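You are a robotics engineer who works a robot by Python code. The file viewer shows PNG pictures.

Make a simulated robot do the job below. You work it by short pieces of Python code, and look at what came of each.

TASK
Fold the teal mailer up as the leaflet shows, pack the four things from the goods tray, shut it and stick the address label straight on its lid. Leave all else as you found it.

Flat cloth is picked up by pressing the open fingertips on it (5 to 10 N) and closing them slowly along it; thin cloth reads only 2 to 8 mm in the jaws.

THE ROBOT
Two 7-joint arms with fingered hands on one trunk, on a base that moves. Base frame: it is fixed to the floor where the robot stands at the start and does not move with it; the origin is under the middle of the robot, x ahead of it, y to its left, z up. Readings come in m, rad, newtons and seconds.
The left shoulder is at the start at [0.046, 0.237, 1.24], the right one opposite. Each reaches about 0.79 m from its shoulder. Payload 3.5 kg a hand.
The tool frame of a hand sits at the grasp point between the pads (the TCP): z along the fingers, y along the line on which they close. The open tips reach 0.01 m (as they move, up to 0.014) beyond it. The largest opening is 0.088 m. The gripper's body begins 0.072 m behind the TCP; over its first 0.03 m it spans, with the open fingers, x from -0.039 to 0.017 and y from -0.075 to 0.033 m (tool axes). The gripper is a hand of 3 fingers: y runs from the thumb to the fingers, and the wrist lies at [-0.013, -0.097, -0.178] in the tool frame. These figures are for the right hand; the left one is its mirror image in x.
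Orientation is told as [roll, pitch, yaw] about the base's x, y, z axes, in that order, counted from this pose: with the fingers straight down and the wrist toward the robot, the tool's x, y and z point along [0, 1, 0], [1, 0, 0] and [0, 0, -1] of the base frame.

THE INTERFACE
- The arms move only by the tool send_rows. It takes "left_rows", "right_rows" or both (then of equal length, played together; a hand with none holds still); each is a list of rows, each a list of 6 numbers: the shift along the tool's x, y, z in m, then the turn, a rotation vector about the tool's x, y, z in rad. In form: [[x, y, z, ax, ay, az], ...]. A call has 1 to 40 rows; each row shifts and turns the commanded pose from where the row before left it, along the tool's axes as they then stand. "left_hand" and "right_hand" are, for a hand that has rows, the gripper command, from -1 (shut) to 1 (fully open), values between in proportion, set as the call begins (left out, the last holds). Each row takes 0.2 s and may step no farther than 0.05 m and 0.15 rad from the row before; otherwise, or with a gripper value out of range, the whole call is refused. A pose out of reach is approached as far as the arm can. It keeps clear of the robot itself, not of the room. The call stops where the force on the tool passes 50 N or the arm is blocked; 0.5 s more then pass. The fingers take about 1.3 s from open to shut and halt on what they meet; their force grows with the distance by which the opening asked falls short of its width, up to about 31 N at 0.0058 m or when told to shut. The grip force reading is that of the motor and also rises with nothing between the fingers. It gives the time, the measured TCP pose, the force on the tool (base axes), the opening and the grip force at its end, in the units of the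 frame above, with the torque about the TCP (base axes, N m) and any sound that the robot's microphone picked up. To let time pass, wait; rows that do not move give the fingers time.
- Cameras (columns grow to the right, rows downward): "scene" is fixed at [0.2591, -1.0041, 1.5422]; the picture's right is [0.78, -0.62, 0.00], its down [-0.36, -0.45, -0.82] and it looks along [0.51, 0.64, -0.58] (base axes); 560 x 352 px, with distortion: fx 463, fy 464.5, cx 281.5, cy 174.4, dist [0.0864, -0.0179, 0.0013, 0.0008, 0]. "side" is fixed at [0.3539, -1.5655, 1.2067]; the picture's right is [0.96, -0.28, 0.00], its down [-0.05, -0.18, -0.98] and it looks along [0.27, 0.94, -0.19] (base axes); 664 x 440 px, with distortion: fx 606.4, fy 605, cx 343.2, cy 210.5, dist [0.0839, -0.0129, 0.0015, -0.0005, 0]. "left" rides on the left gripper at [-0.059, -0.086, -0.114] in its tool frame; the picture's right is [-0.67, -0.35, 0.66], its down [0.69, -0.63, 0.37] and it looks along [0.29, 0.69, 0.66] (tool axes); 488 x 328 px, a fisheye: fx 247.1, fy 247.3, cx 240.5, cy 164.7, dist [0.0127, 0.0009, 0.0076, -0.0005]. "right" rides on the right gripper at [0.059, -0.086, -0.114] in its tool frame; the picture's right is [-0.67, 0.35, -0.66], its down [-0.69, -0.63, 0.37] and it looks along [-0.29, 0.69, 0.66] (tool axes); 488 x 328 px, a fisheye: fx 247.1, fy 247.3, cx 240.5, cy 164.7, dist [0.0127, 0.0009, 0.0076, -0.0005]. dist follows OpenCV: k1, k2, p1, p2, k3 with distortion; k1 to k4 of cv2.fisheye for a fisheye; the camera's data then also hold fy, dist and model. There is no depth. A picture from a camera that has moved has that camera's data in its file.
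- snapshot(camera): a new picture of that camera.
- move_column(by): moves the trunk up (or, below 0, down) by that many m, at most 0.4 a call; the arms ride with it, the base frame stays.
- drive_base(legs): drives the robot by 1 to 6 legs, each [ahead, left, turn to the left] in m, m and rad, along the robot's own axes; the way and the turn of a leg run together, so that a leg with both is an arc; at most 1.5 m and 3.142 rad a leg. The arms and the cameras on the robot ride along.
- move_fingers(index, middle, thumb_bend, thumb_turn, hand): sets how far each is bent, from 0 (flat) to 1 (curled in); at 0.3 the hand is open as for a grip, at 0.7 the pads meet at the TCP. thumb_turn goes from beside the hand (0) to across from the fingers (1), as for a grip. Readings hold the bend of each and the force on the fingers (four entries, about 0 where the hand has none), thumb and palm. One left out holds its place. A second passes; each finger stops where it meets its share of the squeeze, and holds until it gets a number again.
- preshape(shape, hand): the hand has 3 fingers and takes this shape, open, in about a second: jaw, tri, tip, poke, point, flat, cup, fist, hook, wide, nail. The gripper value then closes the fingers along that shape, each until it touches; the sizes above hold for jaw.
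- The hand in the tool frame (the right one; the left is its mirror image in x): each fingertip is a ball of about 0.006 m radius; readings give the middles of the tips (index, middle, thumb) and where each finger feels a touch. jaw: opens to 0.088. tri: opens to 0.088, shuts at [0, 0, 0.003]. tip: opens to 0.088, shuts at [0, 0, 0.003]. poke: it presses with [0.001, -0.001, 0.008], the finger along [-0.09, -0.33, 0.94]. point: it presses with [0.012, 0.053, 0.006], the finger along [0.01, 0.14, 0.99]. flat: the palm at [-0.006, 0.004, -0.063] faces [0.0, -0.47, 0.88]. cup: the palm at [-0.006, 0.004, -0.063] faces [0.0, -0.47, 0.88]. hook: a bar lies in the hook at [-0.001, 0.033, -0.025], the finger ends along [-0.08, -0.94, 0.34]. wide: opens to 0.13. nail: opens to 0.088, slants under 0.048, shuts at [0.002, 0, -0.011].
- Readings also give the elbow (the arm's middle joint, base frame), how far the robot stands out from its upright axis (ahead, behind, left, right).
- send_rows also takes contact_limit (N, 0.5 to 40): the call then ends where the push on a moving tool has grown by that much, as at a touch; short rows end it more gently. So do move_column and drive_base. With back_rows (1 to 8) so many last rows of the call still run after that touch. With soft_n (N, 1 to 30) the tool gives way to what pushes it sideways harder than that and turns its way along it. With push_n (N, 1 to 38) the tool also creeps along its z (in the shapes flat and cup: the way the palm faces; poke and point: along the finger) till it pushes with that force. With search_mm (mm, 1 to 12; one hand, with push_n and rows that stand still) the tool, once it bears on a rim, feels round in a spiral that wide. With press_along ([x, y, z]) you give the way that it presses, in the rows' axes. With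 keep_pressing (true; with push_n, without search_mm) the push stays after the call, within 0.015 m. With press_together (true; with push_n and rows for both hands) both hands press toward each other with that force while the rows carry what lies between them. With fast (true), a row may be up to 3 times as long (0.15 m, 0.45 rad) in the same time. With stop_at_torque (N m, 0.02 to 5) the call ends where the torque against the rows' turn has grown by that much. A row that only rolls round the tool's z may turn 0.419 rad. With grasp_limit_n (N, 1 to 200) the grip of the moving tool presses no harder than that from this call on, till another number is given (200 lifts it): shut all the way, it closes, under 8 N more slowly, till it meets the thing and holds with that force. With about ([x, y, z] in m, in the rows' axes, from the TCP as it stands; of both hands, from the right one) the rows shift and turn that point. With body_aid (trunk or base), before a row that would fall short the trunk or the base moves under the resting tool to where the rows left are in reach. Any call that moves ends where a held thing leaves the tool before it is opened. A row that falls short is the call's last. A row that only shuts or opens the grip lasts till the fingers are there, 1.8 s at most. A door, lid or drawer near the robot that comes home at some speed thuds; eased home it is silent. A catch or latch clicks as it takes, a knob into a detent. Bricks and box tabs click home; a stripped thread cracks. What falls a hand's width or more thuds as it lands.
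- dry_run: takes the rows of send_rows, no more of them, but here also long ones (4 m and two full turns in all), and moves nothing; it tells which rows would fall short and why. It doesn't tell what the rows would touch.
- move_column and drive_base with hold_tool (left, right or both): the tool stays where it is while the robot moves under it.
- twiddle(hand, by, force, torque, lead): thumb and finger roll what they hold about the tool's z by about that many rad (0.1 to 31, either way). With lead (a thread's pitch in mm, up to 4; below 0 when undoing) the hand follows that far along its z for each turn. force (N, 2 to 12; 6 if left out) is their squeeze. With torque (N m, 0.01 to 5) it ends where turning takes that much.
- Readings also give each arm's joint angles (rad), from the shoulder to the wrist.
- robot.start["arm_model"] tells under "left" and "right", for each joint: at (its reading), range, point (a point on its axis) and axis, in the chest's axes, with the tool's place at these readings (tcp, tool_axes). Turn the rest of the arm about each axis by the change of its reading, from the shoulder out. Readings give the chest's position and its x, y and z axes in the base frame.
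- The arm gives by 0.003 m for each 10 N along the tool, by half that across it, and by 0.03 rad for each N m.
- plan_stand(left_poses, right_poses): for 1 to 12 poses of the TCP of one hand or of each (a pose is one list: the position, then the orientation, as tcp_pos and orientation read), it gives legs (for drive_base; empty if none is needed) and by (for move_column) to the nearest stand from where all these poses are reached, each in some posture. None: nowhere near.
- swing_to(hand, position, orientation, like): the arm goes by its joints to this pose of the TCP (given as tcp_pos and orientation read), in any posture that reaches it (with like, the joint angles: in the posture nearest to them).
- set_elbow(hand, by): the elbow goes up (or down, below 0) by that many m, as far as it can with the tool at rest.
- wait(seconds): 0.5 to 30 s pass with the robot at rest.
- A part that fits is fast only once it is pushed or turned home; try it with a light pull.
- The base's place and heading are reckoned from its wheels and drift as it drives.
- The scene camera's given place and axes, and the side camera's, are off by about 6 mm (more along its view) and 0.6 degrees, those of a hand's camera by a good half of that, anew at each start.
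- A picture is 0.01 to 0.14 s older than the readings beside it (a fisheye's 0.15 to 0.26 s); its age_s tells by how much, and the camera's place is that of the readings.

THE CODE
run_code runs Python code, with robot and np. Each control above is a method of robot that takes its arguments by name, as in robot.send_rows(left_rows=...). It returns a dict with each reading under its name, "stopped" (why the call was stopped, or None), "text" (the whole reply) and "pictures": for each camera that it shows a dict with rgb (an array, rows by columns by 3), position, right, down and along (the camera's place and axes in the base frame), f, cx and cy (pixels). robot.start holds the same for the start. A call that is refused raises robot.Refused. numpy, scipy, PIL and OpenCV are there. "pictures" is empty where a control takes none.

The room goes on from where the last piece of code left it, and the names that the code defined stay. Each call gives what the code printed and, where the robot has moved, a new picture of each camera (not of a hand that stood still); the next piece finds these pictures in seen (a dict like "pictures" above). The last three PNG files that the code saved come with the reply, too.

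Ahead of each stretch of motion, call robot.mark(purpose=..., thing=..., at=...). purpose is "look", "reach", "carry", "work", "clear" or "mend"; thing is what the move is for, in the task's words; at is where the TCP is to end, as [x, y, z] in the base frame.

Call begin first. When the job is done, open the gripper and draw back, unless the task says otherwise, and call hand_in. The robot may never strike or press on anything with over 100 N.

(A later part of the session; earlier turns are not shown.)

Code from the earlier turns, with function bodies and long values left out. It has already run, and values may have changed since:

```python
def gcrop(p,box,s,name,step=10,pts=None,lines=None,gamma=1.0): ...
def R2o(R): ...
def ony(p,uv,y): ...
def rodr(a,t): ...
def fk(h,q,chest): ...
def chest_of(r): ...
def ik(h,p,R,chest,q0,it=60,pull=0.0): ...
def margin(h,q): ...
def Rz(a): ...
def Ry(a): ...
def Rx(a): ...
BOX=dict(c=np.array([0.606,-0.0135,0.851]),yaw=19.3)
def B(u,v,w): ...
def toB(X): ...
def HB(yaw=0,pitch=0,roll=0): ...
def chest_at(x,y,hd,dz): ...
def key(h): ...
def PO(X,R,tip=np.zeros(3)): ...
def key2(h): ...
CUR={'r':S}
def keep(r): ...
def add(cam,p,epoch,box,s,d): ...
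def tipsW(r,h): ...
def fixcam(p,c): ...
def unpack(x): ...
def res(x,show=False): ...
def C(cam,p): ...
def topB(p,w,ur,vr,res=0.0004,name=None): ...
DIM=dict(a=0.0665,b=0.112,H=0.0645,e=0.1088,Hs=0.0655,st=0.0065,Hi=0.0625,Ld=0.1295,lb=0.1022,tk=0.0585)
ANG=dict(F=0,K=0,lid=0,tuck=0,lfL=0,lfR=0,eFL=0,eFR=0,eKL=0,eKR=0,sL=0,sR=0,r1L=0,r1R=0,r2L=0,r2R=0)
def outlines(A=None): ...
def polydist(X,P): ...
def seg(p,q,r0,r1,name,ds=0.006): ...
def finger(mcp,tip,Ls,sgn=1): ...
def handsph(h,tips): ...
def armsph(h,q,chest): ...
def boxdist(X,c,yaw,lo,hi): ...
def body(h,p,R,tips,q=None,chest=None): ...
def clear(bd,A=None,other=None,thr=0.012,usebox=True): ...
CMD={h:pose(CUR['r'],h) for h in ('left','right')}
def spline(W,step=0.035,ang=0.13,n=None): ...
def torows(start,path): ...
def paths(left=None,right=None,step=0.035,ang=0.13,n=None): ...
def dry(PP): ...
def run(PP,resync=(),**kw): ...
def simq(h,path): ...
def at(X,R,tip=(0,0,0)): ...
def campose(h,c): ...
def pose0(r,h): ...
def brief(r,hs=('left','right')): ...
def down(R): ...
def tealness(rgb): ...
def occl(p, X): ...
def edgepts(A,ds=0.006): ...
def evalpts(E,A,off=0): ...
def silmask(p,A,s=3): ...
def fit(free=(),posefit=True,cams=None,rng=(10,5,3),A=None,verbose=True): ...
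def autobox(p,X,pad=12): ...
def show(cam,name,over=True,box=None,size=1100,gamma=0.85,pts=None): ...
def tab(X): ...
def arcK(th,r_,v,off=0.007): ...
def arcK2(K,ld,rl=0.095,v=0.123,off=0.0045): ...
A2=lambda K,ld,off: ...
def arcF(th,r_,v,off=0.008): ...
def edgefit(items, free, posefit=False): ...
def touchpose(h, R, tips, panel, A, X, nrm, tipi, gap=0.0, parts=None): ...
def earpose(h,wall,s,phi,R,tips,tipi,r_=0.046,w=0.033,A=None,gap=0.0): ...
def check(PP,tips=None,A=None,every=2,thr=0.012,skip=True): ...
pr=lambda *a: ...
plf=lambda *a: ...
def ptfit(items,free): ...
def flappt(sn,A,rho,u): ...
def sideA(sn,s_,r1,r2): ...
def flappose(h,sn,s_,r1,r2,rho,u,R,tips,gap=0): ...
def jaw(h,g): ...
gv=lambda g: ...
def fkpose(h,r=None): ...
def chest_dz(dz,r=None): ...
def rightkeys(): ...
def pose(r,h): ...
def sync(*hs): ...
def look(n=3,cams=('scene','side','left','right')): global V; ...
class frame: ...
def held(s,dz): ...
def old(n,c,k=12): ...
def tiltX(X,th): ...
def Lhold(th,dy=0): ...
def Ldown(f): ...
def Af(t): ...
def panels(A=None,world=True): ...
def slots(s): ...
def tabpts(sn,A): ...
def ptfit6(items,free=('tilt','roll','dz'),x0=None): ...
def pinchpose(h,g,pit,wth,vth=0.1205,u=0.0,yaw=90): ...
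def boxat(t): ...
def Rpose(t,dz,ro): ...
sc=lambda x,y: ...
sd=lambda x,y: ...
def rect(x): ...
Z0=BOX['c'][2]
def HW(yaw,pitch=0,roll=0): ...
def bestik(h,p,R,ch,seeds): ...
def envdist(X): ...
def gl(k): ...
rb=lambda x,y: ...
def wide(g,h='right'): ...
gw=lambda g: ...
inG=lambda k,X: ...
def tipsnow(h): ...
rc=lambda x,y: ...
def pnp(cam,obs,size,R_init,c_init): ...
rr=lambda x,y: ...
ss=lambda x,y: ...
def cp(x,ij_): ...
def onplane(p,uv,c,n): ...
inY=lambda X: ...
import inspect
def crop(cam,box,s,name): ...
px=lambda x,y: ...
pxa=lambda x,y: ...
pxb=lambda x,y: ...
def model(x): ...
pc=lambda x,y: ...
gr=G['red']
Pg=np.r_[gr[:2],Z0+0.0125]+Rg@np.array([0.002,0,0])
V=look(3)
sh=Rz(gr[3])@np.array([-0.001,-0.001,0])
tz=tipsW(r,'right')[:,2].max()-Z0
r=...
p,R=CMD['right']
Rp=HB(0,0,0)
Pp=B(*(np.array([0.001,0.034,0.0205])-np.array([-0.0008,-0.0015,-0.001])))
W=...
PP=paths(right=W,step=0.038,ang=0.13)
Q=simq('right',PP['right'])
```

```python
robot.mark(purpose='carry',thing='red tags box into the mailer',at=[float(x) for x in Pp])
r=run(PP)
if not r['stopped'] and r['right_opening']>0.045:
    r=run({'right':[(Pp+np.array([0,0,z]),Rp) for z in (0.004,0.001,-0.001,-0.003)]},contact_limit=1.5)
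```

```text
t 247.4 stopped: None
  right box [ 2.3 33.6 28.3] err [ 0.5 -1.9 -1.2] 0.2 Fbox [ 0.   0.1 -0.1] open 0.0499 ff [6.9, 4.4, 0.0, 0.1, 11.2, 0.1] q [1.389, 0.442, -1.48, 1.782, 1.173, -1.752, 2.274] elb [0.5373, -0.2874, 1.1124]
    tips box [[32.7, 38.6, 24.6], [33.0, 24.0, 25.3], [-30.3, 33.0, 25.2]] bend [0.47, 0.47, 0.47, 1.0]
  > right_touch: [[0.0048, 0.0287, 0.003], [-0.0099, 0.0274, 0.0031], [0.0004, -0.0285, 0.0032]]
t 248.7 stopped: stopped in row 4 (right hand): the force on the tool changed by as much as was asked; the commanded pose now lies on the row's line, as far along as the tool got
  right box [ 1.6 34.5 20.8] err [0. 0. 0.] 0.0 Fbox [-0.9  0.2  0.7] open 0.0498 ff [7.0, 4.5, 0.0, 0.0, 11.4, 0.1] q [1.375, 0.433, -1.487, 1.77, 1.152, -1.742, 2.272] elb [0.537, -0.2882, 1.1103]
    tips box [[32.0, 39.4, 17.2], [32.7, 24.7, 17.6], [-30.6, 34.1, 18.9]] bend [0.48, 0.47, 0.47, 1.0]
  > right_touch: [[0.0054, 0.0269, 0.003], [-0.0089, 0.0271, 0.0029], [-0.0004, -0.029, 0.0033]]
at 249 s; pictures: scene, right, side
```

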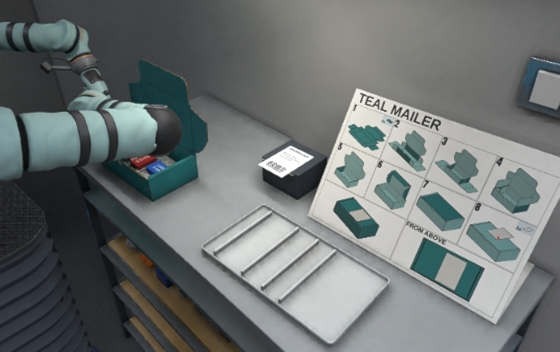

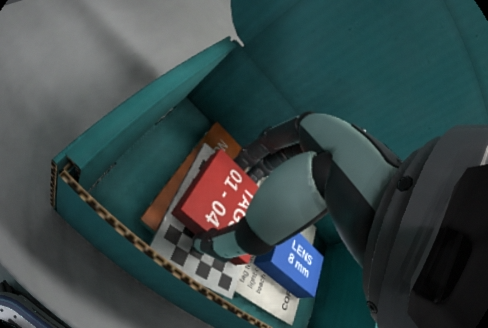

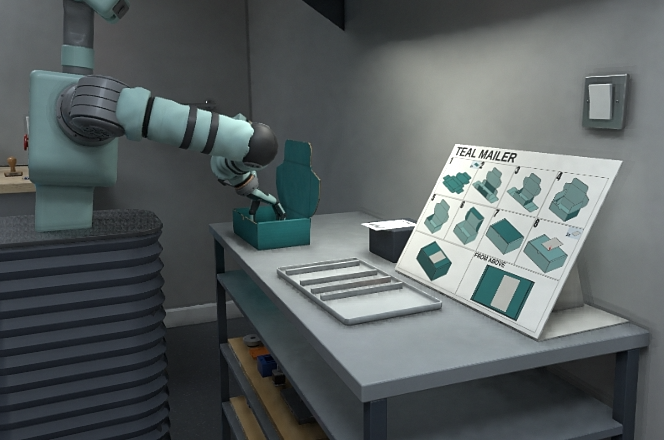

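```python
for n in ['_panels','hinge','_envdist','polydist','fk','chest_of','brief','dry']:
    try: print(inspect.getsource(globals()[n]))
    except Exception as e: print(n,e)
V=look(3)
gcrop(V['scene'],(305,85,560,330),4.2,'/tmp/a.png',step=0)
import glob; print(sorted(glob.glob('/tmp/*.png')))
```

```text
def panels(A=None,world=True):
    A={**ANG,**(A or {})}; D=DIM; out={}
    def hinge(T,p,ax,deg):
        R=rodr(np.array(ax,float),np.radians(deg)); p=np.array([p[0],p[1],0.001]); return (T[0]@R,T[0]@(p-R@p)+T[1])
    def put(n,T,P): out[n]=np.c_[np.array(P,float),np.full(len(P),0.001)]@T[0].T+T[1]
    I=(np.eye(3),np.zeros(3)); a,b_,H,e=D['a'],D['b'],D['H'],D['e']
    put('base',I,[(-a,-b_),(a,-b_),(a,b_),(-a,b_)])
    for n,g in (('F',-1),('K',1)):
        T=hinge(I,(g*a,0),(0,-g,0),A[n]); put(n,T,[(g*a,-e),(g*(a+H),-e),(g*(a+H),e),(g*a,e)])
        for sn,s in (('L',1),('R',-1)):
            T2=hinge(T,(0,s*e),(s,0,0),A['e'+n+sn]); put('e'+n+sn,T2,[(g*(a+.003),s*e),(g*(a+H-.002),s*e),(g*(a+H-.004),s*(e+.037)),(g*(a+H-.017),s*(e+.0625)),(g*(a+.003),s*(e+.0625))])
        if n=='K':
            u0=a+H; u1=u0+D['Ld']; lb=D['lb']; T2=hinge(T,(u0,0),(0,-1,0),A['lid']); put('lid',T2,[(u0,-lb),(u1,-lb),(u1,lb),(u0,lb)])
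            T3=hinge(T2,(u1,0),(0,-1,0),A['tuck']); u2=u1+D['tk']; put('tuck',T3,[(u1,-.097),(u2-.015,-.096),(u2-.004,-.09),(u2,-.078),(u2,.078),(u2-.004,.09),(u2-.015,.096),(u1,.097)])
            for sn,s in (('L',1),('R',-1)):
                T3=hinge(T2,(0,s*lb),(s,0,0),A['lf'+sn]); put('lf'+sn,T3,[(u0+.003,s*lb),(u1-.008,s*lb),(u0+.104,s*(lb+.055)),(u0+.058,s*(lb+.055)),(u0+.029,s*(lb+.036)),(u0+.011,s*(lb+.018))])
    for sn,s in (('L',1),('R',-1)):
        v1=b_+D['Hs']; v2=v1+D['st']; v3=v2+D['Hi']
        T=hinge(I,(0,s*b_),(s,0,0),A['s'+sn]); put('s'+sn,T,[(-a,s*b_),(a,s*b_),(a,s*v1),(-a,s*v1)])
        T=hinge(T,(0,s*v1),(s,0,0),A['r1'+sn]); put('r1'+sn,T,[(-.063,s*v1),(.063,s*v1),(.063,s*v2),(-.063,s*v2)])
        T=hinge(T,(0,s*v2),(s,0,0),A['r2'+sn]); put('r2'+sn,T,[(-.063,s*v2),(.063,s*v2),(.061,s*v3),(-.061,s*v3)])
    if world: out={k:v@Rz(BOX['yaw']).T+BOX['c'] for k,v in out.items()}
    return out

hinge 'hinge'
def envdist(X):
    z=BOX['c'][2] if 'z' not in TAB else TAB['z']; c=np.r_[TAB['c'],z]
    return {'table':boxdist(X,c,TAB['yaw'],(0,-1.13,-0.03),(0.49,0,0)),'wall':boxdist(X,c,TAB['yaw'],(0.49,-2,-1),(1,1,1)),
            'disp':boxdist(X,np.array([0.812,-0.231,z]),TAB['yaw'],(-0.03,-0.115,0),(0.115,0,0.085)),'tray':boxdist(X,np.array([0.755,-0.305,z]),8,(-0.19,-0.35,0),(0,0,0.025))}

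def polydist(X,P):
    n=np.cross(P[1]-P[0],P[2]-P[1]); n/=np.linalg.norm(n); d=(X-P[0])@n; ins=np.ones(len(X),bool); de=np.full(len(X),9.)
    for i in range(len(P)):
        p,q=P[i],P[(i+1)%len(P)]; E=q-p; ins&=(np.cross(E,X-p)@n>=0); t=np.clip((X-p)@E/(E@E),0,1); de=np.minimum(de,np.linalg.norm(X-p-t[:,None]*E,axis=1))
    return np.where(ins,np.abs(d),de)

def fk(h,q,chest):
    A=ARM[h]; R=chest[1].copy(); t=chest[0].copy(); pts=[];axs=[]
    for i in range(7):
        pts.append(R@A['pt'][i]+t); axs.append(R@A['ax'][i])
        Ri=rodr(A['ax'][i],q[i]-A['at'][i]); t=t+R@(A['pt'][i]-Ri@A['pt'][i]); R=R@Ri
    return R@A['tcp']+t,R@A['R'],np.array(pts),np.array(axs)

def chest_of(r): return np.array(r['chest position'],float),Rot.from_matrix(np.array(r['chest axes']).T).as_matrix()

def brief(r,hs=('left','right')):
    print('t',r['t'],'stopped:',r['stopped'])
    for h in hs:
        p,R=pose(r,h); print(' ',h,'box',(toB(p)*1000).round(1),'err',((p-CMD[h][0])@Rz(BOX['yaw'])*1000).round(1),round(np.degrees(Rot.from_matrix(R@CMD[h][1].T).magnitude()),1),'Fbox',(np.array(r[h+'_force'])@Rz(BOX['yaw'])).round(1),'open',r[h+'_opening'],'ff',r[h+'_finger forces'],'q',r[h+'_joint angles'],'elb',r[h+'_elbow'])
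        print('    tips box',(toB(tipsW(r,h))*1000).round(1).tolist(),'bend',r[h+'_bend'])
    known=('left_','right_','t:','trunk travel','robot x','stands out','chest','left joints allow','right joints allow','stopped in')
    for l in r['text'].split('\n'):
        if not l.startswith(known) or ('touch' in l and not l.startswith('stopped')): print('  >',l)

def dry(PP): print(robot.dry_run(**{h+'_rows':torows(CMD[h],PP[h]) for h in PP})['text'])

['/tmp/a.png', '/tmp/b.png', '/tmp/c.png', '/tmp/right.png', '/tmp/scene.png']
at 249 s; pictures: a.png
```

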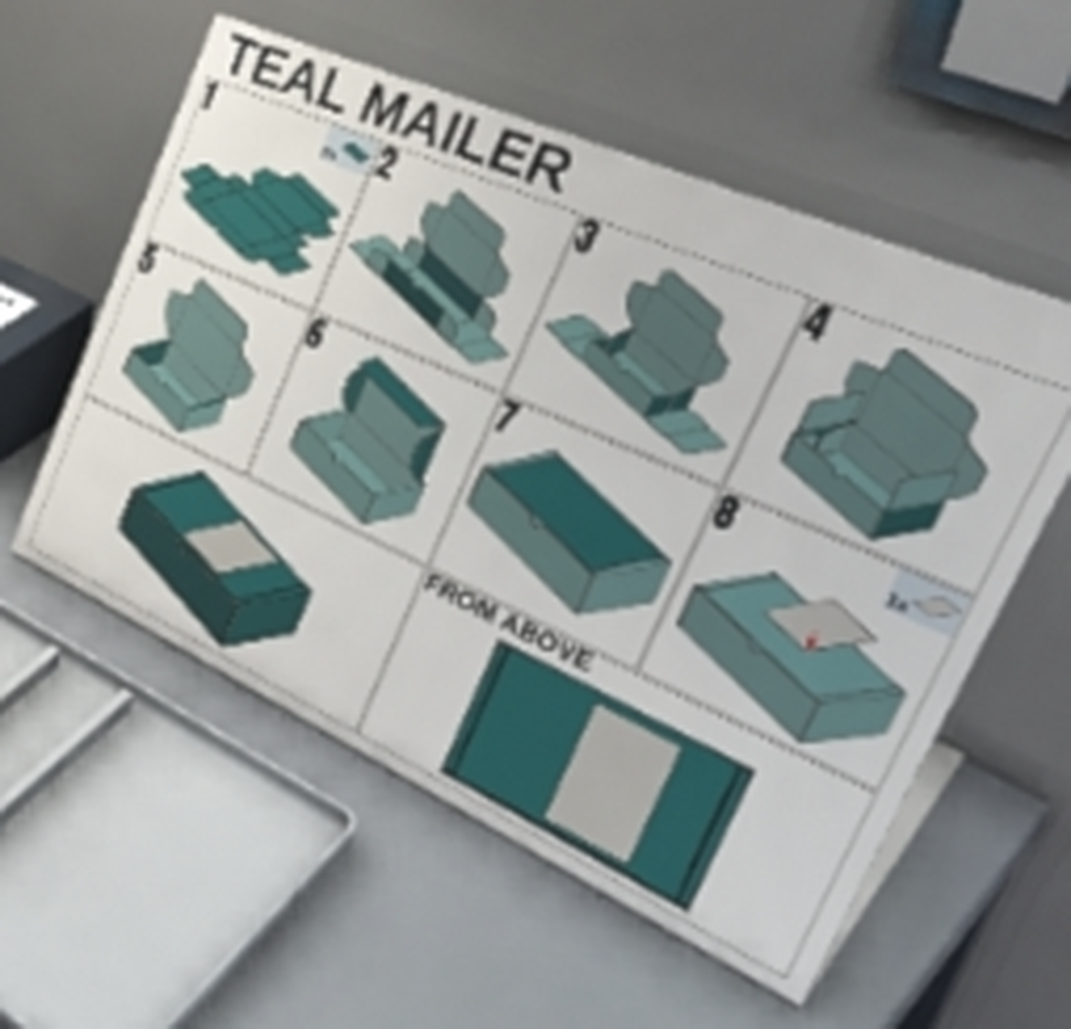

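```python
from scipy.optimize import minimize
def lidpt(A,s,d=0,sn='L',off=0):
    # world point on side flap (s along lid, d out from its crease, off along its outer normal)
    AA={**ANG,**A}; sg=1 if sn=='L' else -1; k=np.radians(AA['K']); a=k+np.radians(AA['lid']); th=np.radians(AA['lf'+sn])
    h0=np.array([DIM['a']+DIM['H']*np.cos(k),0,0.001+DIM['H']*np.sin(k)]); e=np.array([np.cos(a),0,np.sin(a)]); nin=np.array([-np.sin(a),0,np.cos(a)]); ev=np.array([0,sg,0.])
    f=np.cos(th)*ev+np.sin(th)*nin; no=np.sin(th)*ev-np.cos(th)*nin
    return B(*(h0+s*e+DIM['lb']*ev+d*f+off*no))
def simflap(h,sn,path,tipsl,Mf=0.105,sbf=38,Ml=0.18,sbl=45,sub=3,verbose=False):
    x=np.array([0.,ANG['lf'+sn]]); rest=x.copy(); out=[]; prev=path[0]; K0,l0=ANG['K'],ANG['lid']
    kf=Mf/np.radians(sbf); kl=Ml/np.radians(sbl)
    def AofX(x): dk=np.clip(x[0]*0.4,0,6); return {'K':K0+dk,'lid':l0+x[0]-dk,'lf'+sn:x[1]}
    for (p,R),T in zip(path,tipsl):
        Sx,Sr,Sn=handsph(h,T); k=np.array([n[:5] in('thumb','index','middl','palm') for n in Sn]); Sx,Sr,Sn=Sx[k],Sr[k],np.array(Sn)[k]
        for t in np.linspace(0,1,sub+1)[1:]:
            X=Sx@R.T+prev[0]+(p-prev[0])*t
            def pen(x):
                P=panels(AofX(x)); return [np.maximum(0,Sr+0.0013-polydist(X,P[k])) for k in ('lf'+sn,'lid')]
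            def E(x):
                e=0
                for i,(kk,M) in enumerate(((kl,Ml),(kf,Mf))):
                    d=abs(np.radians(x[i]-rest[i])); e+=0.5*kk*d*d if kk*d<M else M*d-0.5*M*M/kk
                return 1e3*(e+sum(0.5*4000*(q.max()**2) for q in pen(x)))
            x=minimize(E,x,method='Nelder-Mead',options=dict(xatol=0.05,fatol=1e-3,initial_simplex=np.array([x,x+[1.5,0],x+[0,1.5]]))).x
            for i,sb in enumerate((sbl,sbf)): rest[i]=np.clip(rest[i],x[i]-sb,x[i]+sb)
        prev=(p,R); q=pen(x); out.append((round(x[0]),round(x[1]),str(Sn[q[0].argmax()]) if q[0].max()>0 else '-',round(q[0].max()*4000,1),round(q[1].max()*4000,1)))
    return out,rest.round(1)
def sweep(h,sn,s,dd,defl,ths,g,phi,yaw=0):
    sg=1 if sn=='L' else -1; R=HB(yaw*sg,0,-phi*sg); T=jaw(h,g); W=[]
    for th,d,df in zip(ths,dd,defl):
        dk=np.clip(df*0.4,0,6); A={'K':ANG['K']+dk,'lid':ANG['lid']+df-dk,'lf'+sn:th}
        W.append(at(lidpt(A,s,d,sn,0.0075),R,T[2]))
    return W,T
ths=[-15,0,12,25,38,52,66,80,95,110,122,132,140]
defl=[0,0,9,17,22,19,13,6,0,-2,-2,-2,-2]
dd=[.040]*6+[.040,.039,.039,.039,.039,.039,.039]
import time
for s in (0.05,):
    W,T=sweep('left','L',s,dd,defl,ths,0.034,75)
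    for w in W: print((toB(w[0]+w[1]@T[2])*1000).round(0),end=' ')
    print()
    for Mf in (0.08,0.105,0.14):
        t0=time.time(); o,rest=simflap('left','L',W,[T]*len(W),Mf=Mf); print(s,Mf,rest,o,round(time.time()-t0,1))
```

```text
[ 93. 139. 114.] [ 83. 142. 115.] [ 62. 143. 115.] [ 44. 142. 111.] [ 32. 138. 106.] [ 26. 133. 106.] [ 25. 125. 109.] [ 30. 116. 113.] [ 36. 106. 117.] [ 38.  96. 118.] [ 40.  88. 118.] [ 43.  82. 118.] [ 46.  77. 117.] 
0.05 0.08 [ 0.  94.6] [(0, 3, '-', np.float64(0.0), np.float64(0.0)), (0, 3, '-', np.float64(0.0), np.float64(0.0)), (9, 12, 'thumb2', np.float64(0.5), np.float64(0.0)), (15, 27, 'thumb2', np.float64(1.2), np.float64(0.0)), (17, 42, 'thumb2', np.float64(1.9), np.float64(0.0)), (15, 54, 'thumb2', np.float64(1.9), np.float64(0.0)), (15, 63, 'thumb2', np.float64(2.1), np.float64(0.0)), (15, 74, 'thumb2', np.float64(2.8), np.float64(0.0)), (0, 94, 'thumb2', np.float64(2.0), np.float64(0.1)), (-2, 109, 'thumb2', np.float64(2.0), np.float64(0.4)), (-4, 120, 'thumb2', np.float64(2.0), np.float64(0.6)), (-7, 127, 'thumb2', np.float64(1.9), np.float64(0.4)), (-10, 133, 'thumb2', np.float64(1.8), np.float64(0.3))] 2.8
0.05 0.105 [0.  3.4] [(0, 3, '-', np.float64(0.0), np.float64(0.0)), (0, 3, '-', np.float64(0.0), np.float64(0.0)), (9, 11, 'thumb2', np.float64(0.5), np.float64(0.0)), (17, 25, 'thumb2', np.float64(1.5), np.float64(0.0)), (23, 36, 'thumb2', np.float64(2.2), np.float64(0.0)), (31, 39, 'thumb2', np.float64(2.9), np.float64(0.0)), (41, 30, 'thumb2', np.float64(3.2), np.float64(0.0)), (42, 17, 'thumb2', np.float64(2.9), np.float64(0.0)), (39, 7, 'thumb2', np.float64(2.7), np.float64(0.0)), (37, 3, 'thumb2', np.float64(0.3), np.float64(2.3)), (36, 3, '-', np.float64(0.0), np.float64(2.5)), (33, 5, 'thumb1', np.float64(0.3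), np.float64(2.0)), (31, 8, 'thumb1', np.float64(0.8), np.float64(1.3))] 2.1
0.05 0.14 [0.  3.4] [(0, 3, '-', np.float64(0.0), np.float64(0.0)), (0, 3, '-', np.float64(0.0), np.float64(0.0)), (10, 9, 'thumb2', np.float64(0.5), np.float64(0.0)), (19, 21, 'thumb2', np.float64(1.7), np.float64(0.0)), (29, 29, 'thumb2', np.float64(2.5), np.float64(0.0)), (37, 30, 'thumb2', np.float64(3.1), np.float64(0.0)), (44, 23, 'thumb2', np.float64(3.2), np.float64(0.0)), (43, 14, 'thumb2', np.float64(3.0), np.float64(0.0)), (39, 6, 'thumb2', np.float64(2.7), np.float64(0.0)), (37, 3, 'thumb2', np.float64(0.2), np.float64(2.2)), (36, 3, '-', np.float64(0.0), np.float64(2.5)), (33, 5, 'thumb1', np.float64(0.3), np.float64(2.0)), (31, 7, 'thumb1', np.float64(1.0), np.float64(1.1))] 2.7
at 249 s; pictures: none, as the robot has not moved
```

```python
def flapfr(al,th):
    # box-frame (left flap) frame for lid turned forward by al
    dk=np.clip(al*0.4,0,6); k=np.radians(ANG['K']+dk); a=np.radians(ANG['K']+ANG['lid']+al); t=np.radians(th)
    h0=np.array([DIM['a']+DIM['H']*np.cos(k),DIM['lb'],0.001+DIM['H']*np.sin(k)]); e=np.array([np.cos(a),0,np.sin(a)]); nin=np.array([-np.sin(a),0,np.cos(a)]); ev=np.array([0,1,0.])
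    return h0,e,np.cos(t)*ev+np.sin(t)*nin,np.sin(t)*ev-np.cos(t)*nin
wid=lambda s:np.interp(s,[.003,.011,.029,.058,.104,.1215],[0,.018,.036,.055,.055,0])
def simtip(C,mu,Mf=0.105,sbf=38,Ml=0.18,sbl=45,r=0.0073,sub=8):
    x=np.array([0.,3.]); rest=x.copy(); kf=Mf/np.radians(sbf); kl=Ml/np.radians(sbl); anc=None; out=[]; kc=3000; N=0
    def loc(x,c):
        h0,e,f,n=flapfr(*x); y=c-h0; return np.array([y@e,y@f]),y@n-r
    for i in range(1,len(C)):
        for t in np.linspace(0,1,sub+1)[1:]:
            c=C[i-1]+(C[i]-C[i-1])*t; x0=x.copy()
            for rep in range(3):
                def E(x):
                    e=0
                    for j,(kk,M) in enumerate(((kl,Ml),(kf,Mf))):
                        d=abs(np.radians(x[j]-rest[j])); e+=0.5*kk*d*d if kk*d<M else M*d-0.5*M*M/kk
                    sd,g=loc(x,c); e+=0.5*kc*min(g,0)**2
                    if anc is not None:
                        sl=np.linalg.norm(sd+np.array([0,0.006*np.radians(x[1]-x0[1])])-anc); Fm=mu*N
                        e+=0.5*kc*sl*sl if kc*sl<Fm else Fm*sl-0.5*Fm*Fm/kc
                    return e*1e3
                x=minimize(E,x,method='Nelder-Mead',options=dict(xatol=0.02,fatol=1e-4,initial_simplex=np.array([x,x+[.7,0],x+[0,.7]]))).x
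                sd,g=loc(x,c); N=0.5*N+0.5*kc*max(0,-g)
            if N>0.01:
                if anc is None: anc=sd.copy()
                else:
                    anc=anc-np.array([0,0.006*np.radians(x[1]-x0[1])]); dl=sd-anc; L=np.linalg.norm(dl)
                    if kc*L>mu*N: anc=sd-dl/L*mu*N/kc
            else: anc=None
            for j,sb in enumerate((sbl,sbf)): rest[j]=np.clip(rest[j],x[j]-sb,x[j]+sb)
            if sd[1]>wid(sd[0])+0.001 and N>0.3: return out+['OFF'],rest.round(0)
        out.append('%d/%d/%d/%.1f'%(x[0],x[1],sd[1]*1000,N))
    return out,rest.round(0)
def design(s,d0,d1,ths,defl,r=0.0073):
    C=[]
    for th,al in zip(ths,defl):
        h0,e,f,n=flapfr(al,th); C.append(h0+s*e+(d0+(d1-d0)*max(th,0)/140)*f+r*n)
    return C
ths=[-6,3,14,26,40,54,68,82,96,110,122,132,142]
for nm,defl,d0,d1 in (('a',[0,0,9,17,24,22,16,9,1,-7,-13,-17,-20],.046,.036),('b',[0,0,10,20,28,27,22,14,4,-6,-14,-20,-24],.047,.036)):
    C=design(0.06,d0,d1,ths,defl); print(nm,[(c*1000).round(0).tolist() for c in C])
    for mu in (0.25,0.8):
        for Mf in (0.075,0.105,0.14):
            o,rest=simtip(C,mu,Mf); print(' mu',mu,'Mf',Mf,rest,' '.join(o))
```

```text
a [[88.0, 147.0, 125.0], [81.0, 148.0, 125.0], [59.0, 148.0, 125.0], [39.0, 145.0, 120.0], [24.0, 140.0, 113.0], [18.0, 133.0, 112.0], [18.0, 124.0, 116.0], [24.0, 115.0, 121.0], [35.0, 105.0, 126.0], [45.0, 96.0, 131.0], [55.0, 89.0, 133.0], [63.0, 83.0, 132.0], [70.0, 78.0, 131.0]]
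 mu 0.25 Mf 0.075 [  0. 103.] 0/3/45/0.0 9/13/44/0.4 15/27/44/1.1 22/40/44/1.7 20/54/43/1.7 15/67/42/1.8 8/81/40/1.8 0/95/39/1.9 -6/109/38/2.0 -12/121/37/2.0 -16/131/36/2.0 -19/141/35/2.1
 mu 0.25 Mf 0.105 [  0. 100.] 0/3/45/0.0 10/11/44/0.5 18/23/43/1.3 25/37/42/2.2 23/51/41/2.5 17/65/39/2.6 10/80/38/2.7 2/94/36/2.8 -5/109/36/2.9 -12/121/36/2.9 -17/129/37/2.8 -22/137/37/2.8
 mu 0.25 Mf 0.14 [0. 3.] 0/3/45/0.0 11/9/44/0.5 20/20/43/1.5 29/32/40/2.6 38/31/32/3.2 45/20/21/3.0 43/11/11/2.7 35/4/2/2.1 26/0/-6/1.5 17/0/-13/1.0 12/0/-19/0.5 8/0/-23/0.4
 mu 0.8 Mf 0.075 [  0. 107.] 0/3/45/0.0 9/12/44/0.4 16/25/44/1.0 24/38/43/1.6 22/52/41/1.8 16/66/40/1.8 9/80/38/1.9 2/95/37/2.0 -5/109/36/2.0 -10/122/35/2.1 -14/133/34/2.2 -16/145/33/2.2
 mu 0.8 Mf 0.105 [  0. 106.] 0/3/45/0.0 10/10/44/0.5 18/23/43/1.3 25/37/42/2.2 23/51/41/2.5 17/65/39/2.6 10/80/38/2.8 2/94/36/2.8 -4/109/35/2.9 -10/122/34/3.0 -14/133/34/3.1 -17/144/33/3.1
 mu 0.8 Mf 0.14 [  0. 105.] 0/3/45/0.0 11/9/44/0.5 19/21/43/1.6 26/35/41/2.9 24/50/40/3.4 18/64/39/3.5 10/79/37/3.7 3/94/36/3.9 -4/109/35/3.9 -10/122/34/4.0 -13/133/34/4.1 -17/143/34/4.1
b [[88.0, 148.0, 125.0], [81.0, 149.0, 125.0], [57.0, 149.0, 124.0], [36.0, 146.0, 119.0], [20.0, 140.0, 110.0], [14.0, 133.0, 108.0], [12.0, 125.0, 110.0], [16.0, 115.0, 117.0], [30.0, 105.0, 124.0], [44.0, 96.0, 130.0], [56.0, 89.0, 133.0], [66.0, 83.0, 133.0], [75.0, 78.0, 131.0]]
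 mu 0.25 Mf 0.075 [  0. 100.] 0/3/46/0.0 9/13/45/0.5 16/29/46/1.1 19/47/48/1.5 15/61/51/1.5 12/72/51/1.5 6/83/51/1.4 -4/94/49/1.5 -13/106/45/1.6 -18/117/42/1.8 -23/127/39/1.9 -26/137/38/2.0
 mu 0.25 Mf 0.105 [  0. 102.] 0/3/46/0.0 11/11/45/0.5 19/25/45/1.4 27/39/44/2.3 27/52/42/2.5 22/66/41/2.5 14/80/40/2.6 4/94/38/2.7 -5/108/37/2.8 -13/121/37/2.8 -19/130/36/2.9 -24/139/36/2.9
 mu 0.25 Mf 0.14 [ 0. 98.] 0/3/46/0.0 12/10/45/0.6 22/22/44/1.6 30/35/42/2.8 29/50/41/3.4 24/65/39/3.5 15/79/38/3.6 5/94/36/3.8 -4/108/36/3.8 -14/120/37/3.7 -21/128/38/3.7 -27/136/38/3.6
 mu 0.8 Mf 0.075 [  0. 105.] 0/3/46/0.0 10/13/45/0.4 18/27/45/1.1 26/40/44/1.6 26/53/43/1.7 21/67/42/1.8 14/81/40/1.8 4/95/39/1.9 -5/109/37/2.0 -13/121/36/2.0 -18/132/35/2.1 -22/142/34/2.1
 mu 0.8 Mf 0.105 [  0. 105.] 0/3/46/0.0 11/11/45/0.5 20/24/44/1.3 28/38/43/2.2 27/52/42/2.5 22/66/41/2.5 14/80/39/2.7 5/94/37/2.7 -4/109/36/2.8 -12/122/35/2.9 -17/132/34/3.0 -21/143/34/3.1
 mu 0.8 Mf 0.14 [  0. 105.] 0/3/46/0.0 12/9/45/0.6 21/23/44/1.6 29/36/43/2.9 28/51/41/3.3 23/65/40/3.4 15/79/39/3.6 5/94/37/3.7 -4/109/36/3.8 -11/121/35/3.9 -17/132/34/4.0 -21/142/34/4.1
at 249 s; pictures: none, as the robot has not moved
```

```python
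def lidA(al,**kw):
    dk=float(np.clip(al*0.4,0,6)); return {'K':K00+dk,'lid':L00+al-dk,**kw}
K00,L00=ANG['K'],ANG['lid']
THS=[3,14,26,40,54,68,82,96,110,122,132,140]; DEF=[0,10,19,27,26,21,13,3,-6,-13,-19,-22]
def sweepway(h,sn,g,phi,s=0.063,d0=0.046,d1=0.037,yawend=18):
    sg=1 if sn=='L' else -1; T=jaw(h,g); W=[]; As=[]
    for th,al in zip(THS,DEF):
        A=lidA(al,**{'lf'+sn:th}); R=HB(sg*yawend*np.clip((th-54)/86,0,1),0,-phi*sg); d=d0+(d1-d0)*th/140
        X=lidpt(A,s,d,sn); n=(lidpt(A,s,d,sn,0.01)-X)/0.01
        TT=np.vstack([T,(T[0]+T[1])/2])
        P=panels(A)['lf'+sn]; Sx,Sr,Sn=handsph(h,T); k=np.array([q[:5] in('index','middl') for q in Sn]); Sx,Sr=Sx[k]@R.T,Sr[k]; p0=X-R@TT[3]
        for dd in np.arange(0.04,-0.02,-0.00025):
            if (polydist(Sx+p0+n*dd,P)-Sr-0.0013).min()<=0: break
        W.append((p0+n*dd,R)); As.append(A)
    return W,As,T
WL,AsL,TL=sweepway('left','L',0.03,76)
r=CUR['r']; ch=chest_of(r)
p0,R0_=CMD['left']
app=[(WL[0][0]+B(-0.02,0.05,0.005)-B(0,0,0),HB(-12,0,-62)),(WL[0][0]+B(0.006,0.016,0)-B(0,0,0),WL[0][1])]
PPa=paths(left=app,step=0.035,ang=0.135); print(len(PPa['left']))
check(PPa,tips={'left':TL},every=2)
Q=simq('left',PPa['left']+WL)[len(PPa['left']):]
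bdR=body('right',*CMD['right'],r['right_fingertips'],np.array(r['right_joint angles']),ch)
for (p,R),A,(q,e) in zip(WL,AsL,Q):
    bd=body('left',p,R,TL,q,ch); print((toB(p)*1000).round(0),A['lfL'],'m%.2f e%.3f'%(margin('left',q),e),clear(bd,A,bdR,0.012),'| R:',' '.join(x for x in clear(bdR,A,None,0.01).split() if 'base' not in x and 'table' not in x))
print(Q[-1][0].round(2)); dry({'left':PPa['left']+WL})
```

```text
15
0 left m0.62 e0.000 
2 left m0.51 e0.000 
4 left m0.45 e0.000 
6 left m0.45 e0.000 
8 left m0.49 e0.000 
10 left m0.57 e0.000 
12 left m0.68 e0.000 
14 left m0.77 e0.000 index3~lfL:8 middle3~lfL:10
[ 60. 151. 131.] 3 m0.73 e0.000 index3~lfL:0 middle3~lfL:1 index2~lfL:12 | R: 
[ 36. 150. 130.] 14 m0.64 e0.000 middle3~lfL:0 index3~lfL:1 | R: middle1~K:10 middle2~K:10
[ 16. 148. 125.] 26 m0.57 e0.000 middle3~lfL:0 index3~lfL:2 | R: middle1~K:8 middle2~K:8
[ -0. 143. 117.] 40 m0.53 e0.000 middle3~lfL:0 index3~lfL:2 | R: middle1~K:8 middle2~K:8
[ -7. 136. 114.] 54 m0.50 e0.000 middle3~lfL:0 index3~lfL:1 | R: middle1~K:8 middle2~K:8
[ -8. 126. 117.] 68 m0.45 e0.000 index3~lfL:0 middle3~lfL:1 | R: middle1~K:8 middle2~K:8
[ -4. 117. 123.] 82 m0.42 e0.000 index3~lfL:0 middle3~lfL:3 | R: middle1~K:9 middle2~K:9
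[ 10. 106. 131.] 96 m0.42 e0.000 index3~lfL:0 middle3~lfL:3 index2~lfL:11 middle2~lfL:12 | R: 
[ 22.  95. 136.] 110 m0.42 e0.000 index3~lfL:0 middle3~lfL:3 index2~lfL:9 middle2~lfL:9 | R: 
[ 34.  86. 138.] 122 m0.43 e0.000 index3~lfL:0 middle3~lfL:1 middle2~lfL:5 index2~lfL:7 | R: 
[ 45.  79. 139.] 132 m0.46 e0.000 index3~lfL:0 middle3~lfL:0 middle2~lfL:2 index2~lfL:6 | R: 
[ 51.  75. 138.] 140 m0.47 e0.000 middle3~lfL:0 middle2~lfL:1 index3~lfL:2 index2~lfL:6 middle2~lid:11 middle3~lid:11 | R: 
[ 0.27  0.35 -0.28  2.04  0.71 -0.79  1.57]
every row is in reach
left fingertips at the last pose, as now bent (base frame): [[0.663, 0.07, 0.98], [0.661, 0.074, 0.966], [0.631, 0.057, 0.976]]
at 249 s; pictures: scene, side
```

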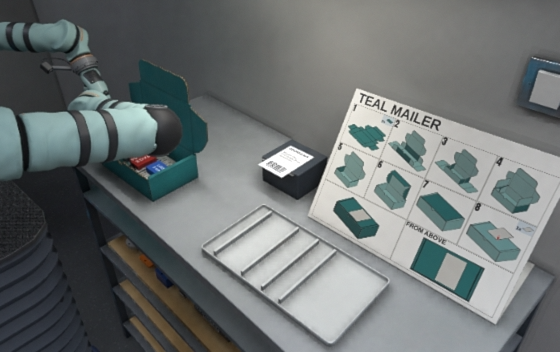

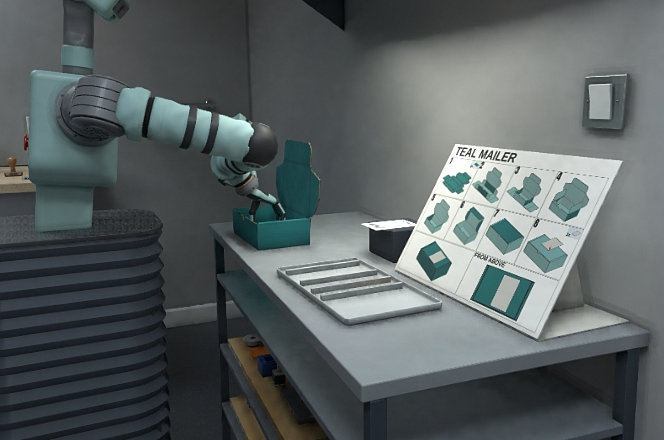

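```python
WL,AsL,TL=sweepway('left','L',0.03,76,yawend=28)
Q=simq('left',PPa['left']+WL)[len(PPa['left']):]
for (p,R),A,(q,e) in list(zip(WL,AsL,Q))[6:]:
    bd=body('left',p,R,TL,q,ch); print((toB(p)*1000).round(0),A['lfL'],'m%.2f e%.3f'%(margin('left',q),e),clear(bd,A,bdR,0.02))
robot.mark(purpose='work',thing='teal mailer, hold it down',at=[float(x) for x in CMD['right'][0]])
r=keep(robot.send_rows(right_rows=[[0]*6]*4,push_n=12,keep_pressing=True)); brief(r,('right',))
robot.mark(purpose='reach',thing="lid's left side flap",at=[float(x) for x in WL[0][0]])
r=run(PPa,left_hand=gv(0.03)); brief(r,('right',))
V=look(3)
show('left','/tmp/a.png'); show('side','/tmp/b.png',box=(200,110,360,270))
```

```text
[ -4. 115. 123.] 82 m0.39 e0.000 index3~lfL:0 middle3~lfL:3 index2~lfL:14 middle2~lfL:14 thumb2~lfL:19
[ 10. 104. 131.] 96 m0.37 e0.000 index3~lfL:0 middle3~lfL:3 index2~lfL:12 middle2~lfL:13
[ 23.  93. 136.] 110 m0.37 e0.000 index3~lfL:0 middle3~lfL:3 index2~lfL:10 middle2~lfL:10
[ 35.  83. 138.] 122 m0.38 e0.000 index3~lfL:0 middle3~lfL:1 middle2~lfL:7 index2~lfL:9 middle2~lid:19 middle3~lid:19
[ 46.  76. 139.] 132 m0.41 e0.000 index3~lfL:0 middle3~lfL:0 middle2~lfL:5 index2~lfL:8 middle2~lid:16 middle3~lid:16
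[ 53.  71. 138.] 140 m0.42 e0.000 middle3~lfL:0 index3~lfL:1 middle2~lfL:3 index2~lfL:8 middle2~lid:14 middle3~lid:14 flange~other:17 wrist~other:19
t 249.7 stopped: None
  right box [ 1.5 34.9 20.1] err [-0.1  0.4 -0.7] 0.3 Fbox [-0.5 -0.2 13.1] open 0.0494 ff [9.4, 7.9, 0.0, 0.0, 15.4, 0.0] q [1.37, 0.433, -1.487, 1.765, 1.141, -1.737, 2.269] elb [0.5375, -0.2884, 1.1077]
    tips box [[31.4, 40.1, 17.0], [32.6, 25.1, 17.0], [-31.7, 34.4, 17.1]] bend [0.48, 0.48, 0.48, 1.0]
  > right_touch: [[0.0055, 0.0294, 0.0053], [-0.0085, 0.0287, 0.006], [-0.0001, -0.0305, 0.0039]]
t 253.7 stopped: None
  left box [ 65.9 167.6 127.5] err [-0.2  0.9 -3.2] 0.1 Fbox [-0.3 -0.6 -0.2] open 0.0279 ff [0.0, 0.0, 0.0, 0.1, 0.1, 0.1] q [0.538, 1.059, -0.656, 1.747, 2.414, -0.332, 0.23] elb [0.2548, 0.4211, 1.0435]
    tips box [[87.2, 162.8, 131.2], [87.3, 166.9, 117.2], [45.4, 165.8, 126.7]] bend [0.56, 0.57, 0.57, 1.0]
  > right_touch: [[0.006, 0.029, 0.0049], [-0.0092, 0.0271, 0.0035], [0.0021, -0.0314, 0.0036]]
t 253.7 stopped: None
  right box [ 1.8 35.  20.7] err [ 0.2  0.5 -0.1] 0.2 Fbox [ 0.2 -0.4 10.4] open 0.0496 ff [10.6, 4.5, 0.0, 0.0, 15.9, 0.0] q [1.37, 0.435, -1.485, 1.763, 1.143, -1.73, 2.26] elb [0.538, -0.2866, 1.1042]
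    tips box [[31.7, 40.3, 17.5], [32.4, 24.8, 17.5], [-31.0, 36.3, 18.1]] bend [0.48, 0.48, 0.47, 0.99]
  > right_touch: [[0.006, 0.029, 0.0049], [-0.0092, 0.0271, 0.0035], [0.0021, -0.0314, 0.0036]]
Traceback (most recent call last):
  File "code179", line 9, in <module>
    V=look(3)
  File "code63", line 15, in look
    V[c]=C(c,p)
         ~^^^^^
TypeError: 'list' object is not callable
at 254 s; pictures: scene, left, side
```

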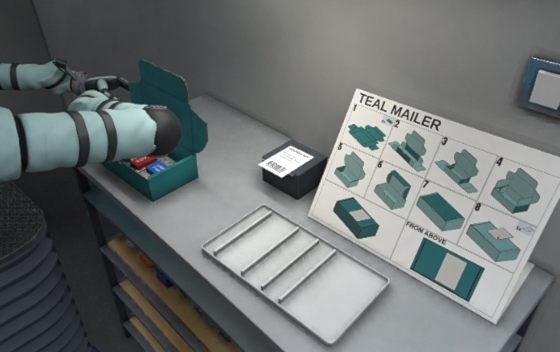

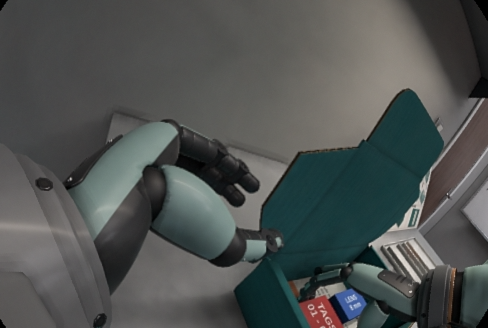

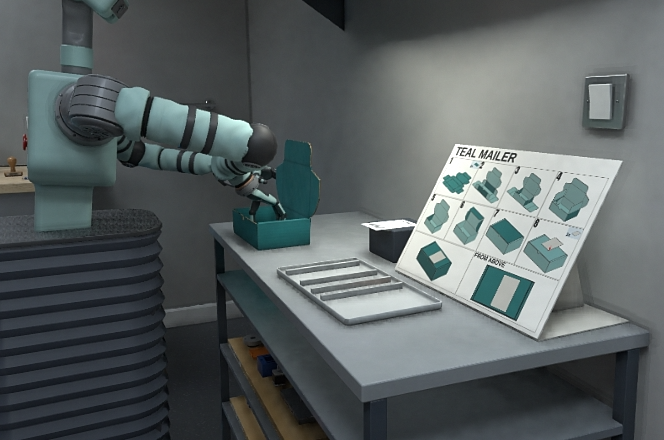

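```python
import linecache,re,ast
defs={}
for k in sorted([k for k in linecache.cache if re.fullmatch(r'code\d+',k)],key=lambda s:int(s[4:])):
    src=''.join(linecache.cache[k][2])
    try: tr=ast.parse(src)
    except Exception: continue
    for nd in tr.body:
        if isinstance(nd,ast.FunctionDef): defs[nd.name]=(k,ast.get_source_segment(src,nd))
print([ (n,defs[n][0]) for n in defs if not callable(globals().get(n))])
print(defs['C'])
```

```text
[('C', 'code12')]
('code12', 'def C(cam,p): return fixcam(p,CC[cam])')
at 254 s; pictures: none, as the robot has not moved
```

```python
exec(defs['C'][1])
V=look(3)
fit(free=('K','lid','lfL','lfR','tuck'),rng=(6,3))
show('left','/tmp/a.png',box=(150,60,488,328)); show('right','/tmp/b.png')
```

```text
fit [ 0.6054 -0.0147  0.8407] 8.38 {'K': (np.float64(82.7), np.float64(0.6)), 'lid': (np.float64(5.3), np.float64(0.9)), 'lfL': (np.float64(5.6), np.float64(0.7)), 'lfR': (np.float64(0.1), np.float64(0.8)), 'tuck': (np.float64(0.0), np.float64(1.1))} n [('scene', 222), ('side', 304), ('left', 133), ('right', 80)] rms 0.62
/tmp/a.png left (150, 60, 488, 328) 3.254
/tmp/b.png right (24, 0, 488, 328) 2.371
at 254 s; pictures: a.png, b.png
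```

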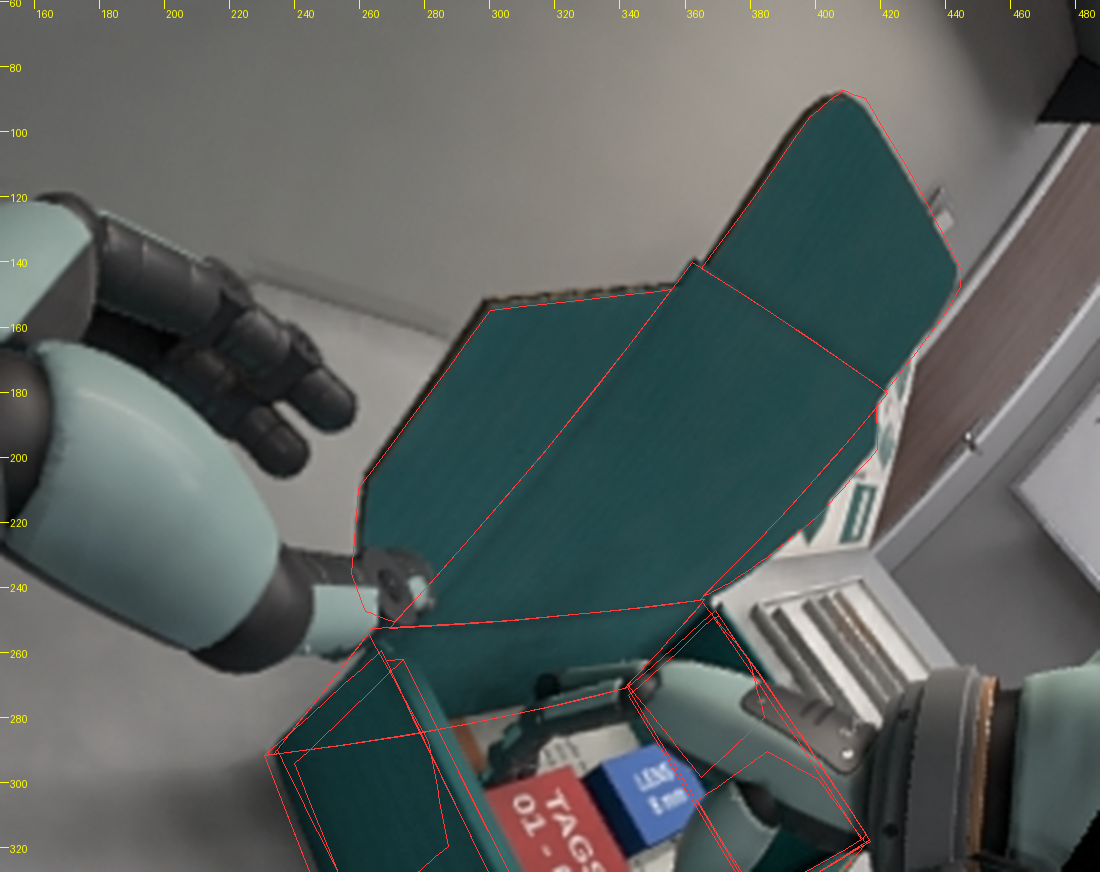

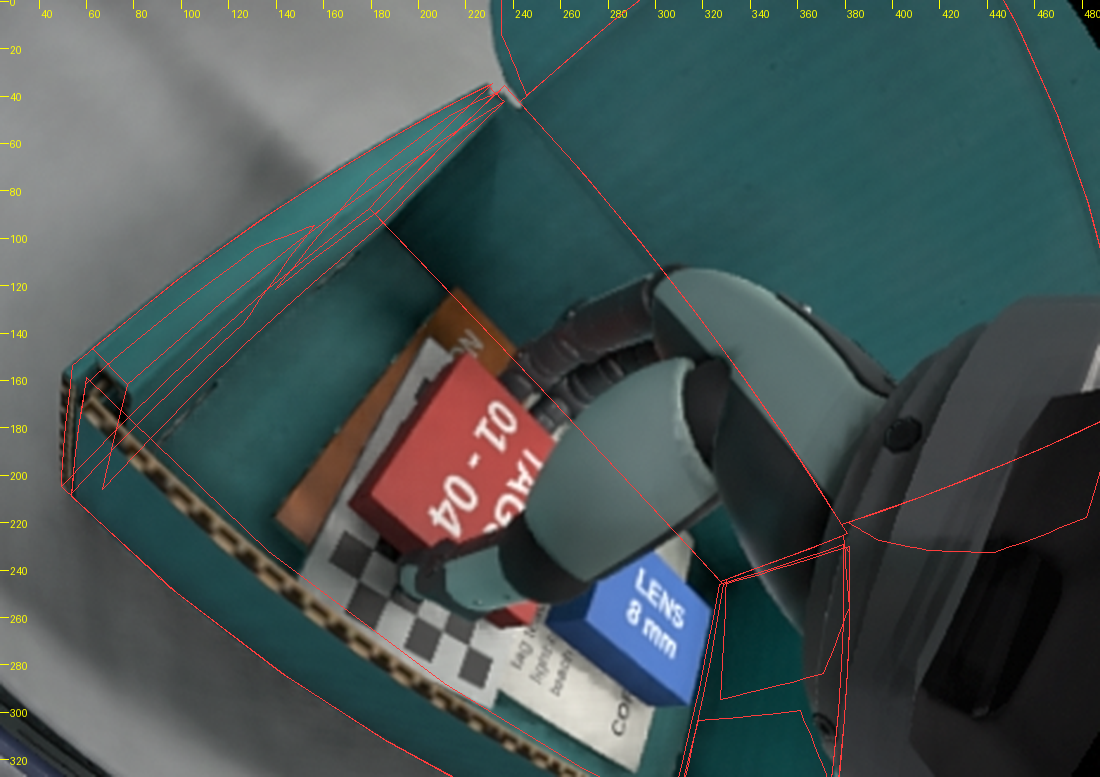

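```python
BOX['c']=np.array([0.606,-0.015,Z0]); BOX['yaw']=8.8; ANG.update(K=K00,lid=L00,lfL=3,lfR=1,tuck=2)
WL,AsL,TL=sweepway('left','L',0.028,76,yawend=28)
dB=lambda u,v,w: Rz(BOX['yaw'])@np.array([u,v,w],float)
eL=dB(0,0.0009,-0.003)
WLc=[(p-eL,R) for p,R in WL]
robot.mark(purpose='work',thing="fold the lid's left side flap in",at=[float(x) for x in WL[-1][0]])
PP={'left':[(WLc[0][0]+dB(0.005,0.004,0),WLc[0][1])]+WLc[:5]}
r=run(PP); brief(r,('right',))
V=look(3)
ANG.update(AsL[4]); c0,y0=BOX['c'].copy(),BOX['yaw']
fit(free=('K','lid','lfL'),rng=(14,8,4))
show('left','/tmp/a.png',box=(150,60,488,328)); show('side','/tmp/b.png',box=(200,110,360,270))
```

```text
t 255.4 stopped: None
  left box [ -5.5 135.4 115. ] err [ 0.7  0.7 -2.2] 0.3 Fbox [0.4 1.1 2.1] open 0.0316 ff [0.3, 1.9, 0.0, 0.0, 0.0, 0.1] q [0.445, 1.15, -0.766, 2.023, 2.25, -0.049, 0.222] elb [0.2268, 0.4366, 1.0551]
    tips box [[16.3, 131.1, 118.7], [16.6, 134.7, 105.2], [-26.0, 133.4, 114.2]] bend [0.57, 0.55, 0.56, 1.0]
  > left_touch: [-, [0.0049, 0.0215, 0.0094], -]
  > right_touch: [[0.0059, 0.028, 0.0037], [-0.0082, 0.028, 0.006], [0.002, -0.0309, 0.0037]]
t 255.4 stopped: None
  right box [ 2.3 33.9 20.8] err [ 0.3 -0.1 -0. ] 0.2 Fbox [ 0.2 -0.3 11.7] open 0.0504 ff [7.5, 7.9, 0.0, 0.0, 15.2, 0.1] q [1.37, 0.435, -1.485, 1.763, 1.145, -1.735, 2.264] elb [0.5352, -0.2897, 1.1083]
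    tips box [[32.2, 39.2, 17.6], [32.0, 24.6, 17.8], [-30.5, 35.3, 18.2]] bend [0.48, 0.48, 0.46, 0.99]
  > left_touch: [-, [0.0049, 0.0215, 0.0094], -]
  > right_touch: [[0.0059, 0.028, 0.0037], [-0.0082, 0.028, 0.006], [0.002, -0.0309, 0.0037]]
fit [ 0.606  -0.0162  0.8407] 8.77 {'K': (np.float64(89.7), np.float64(0.6)), 'lid': (np.float64(16.2), np.float64(0.8)), 'lfL': (np.float64(67.3), np.float64(15.0))} n [('scene', 212), ('side', 261), ('left', 147), ('right', 80)] rms 0.73
/tmp/a.png left (150, 60, 488, 328) 3.254
/tmp/b.png side (200, 110, 360, 270) 6.875
at 255 s; pictures: scene, left, side, a.png, b.png
```

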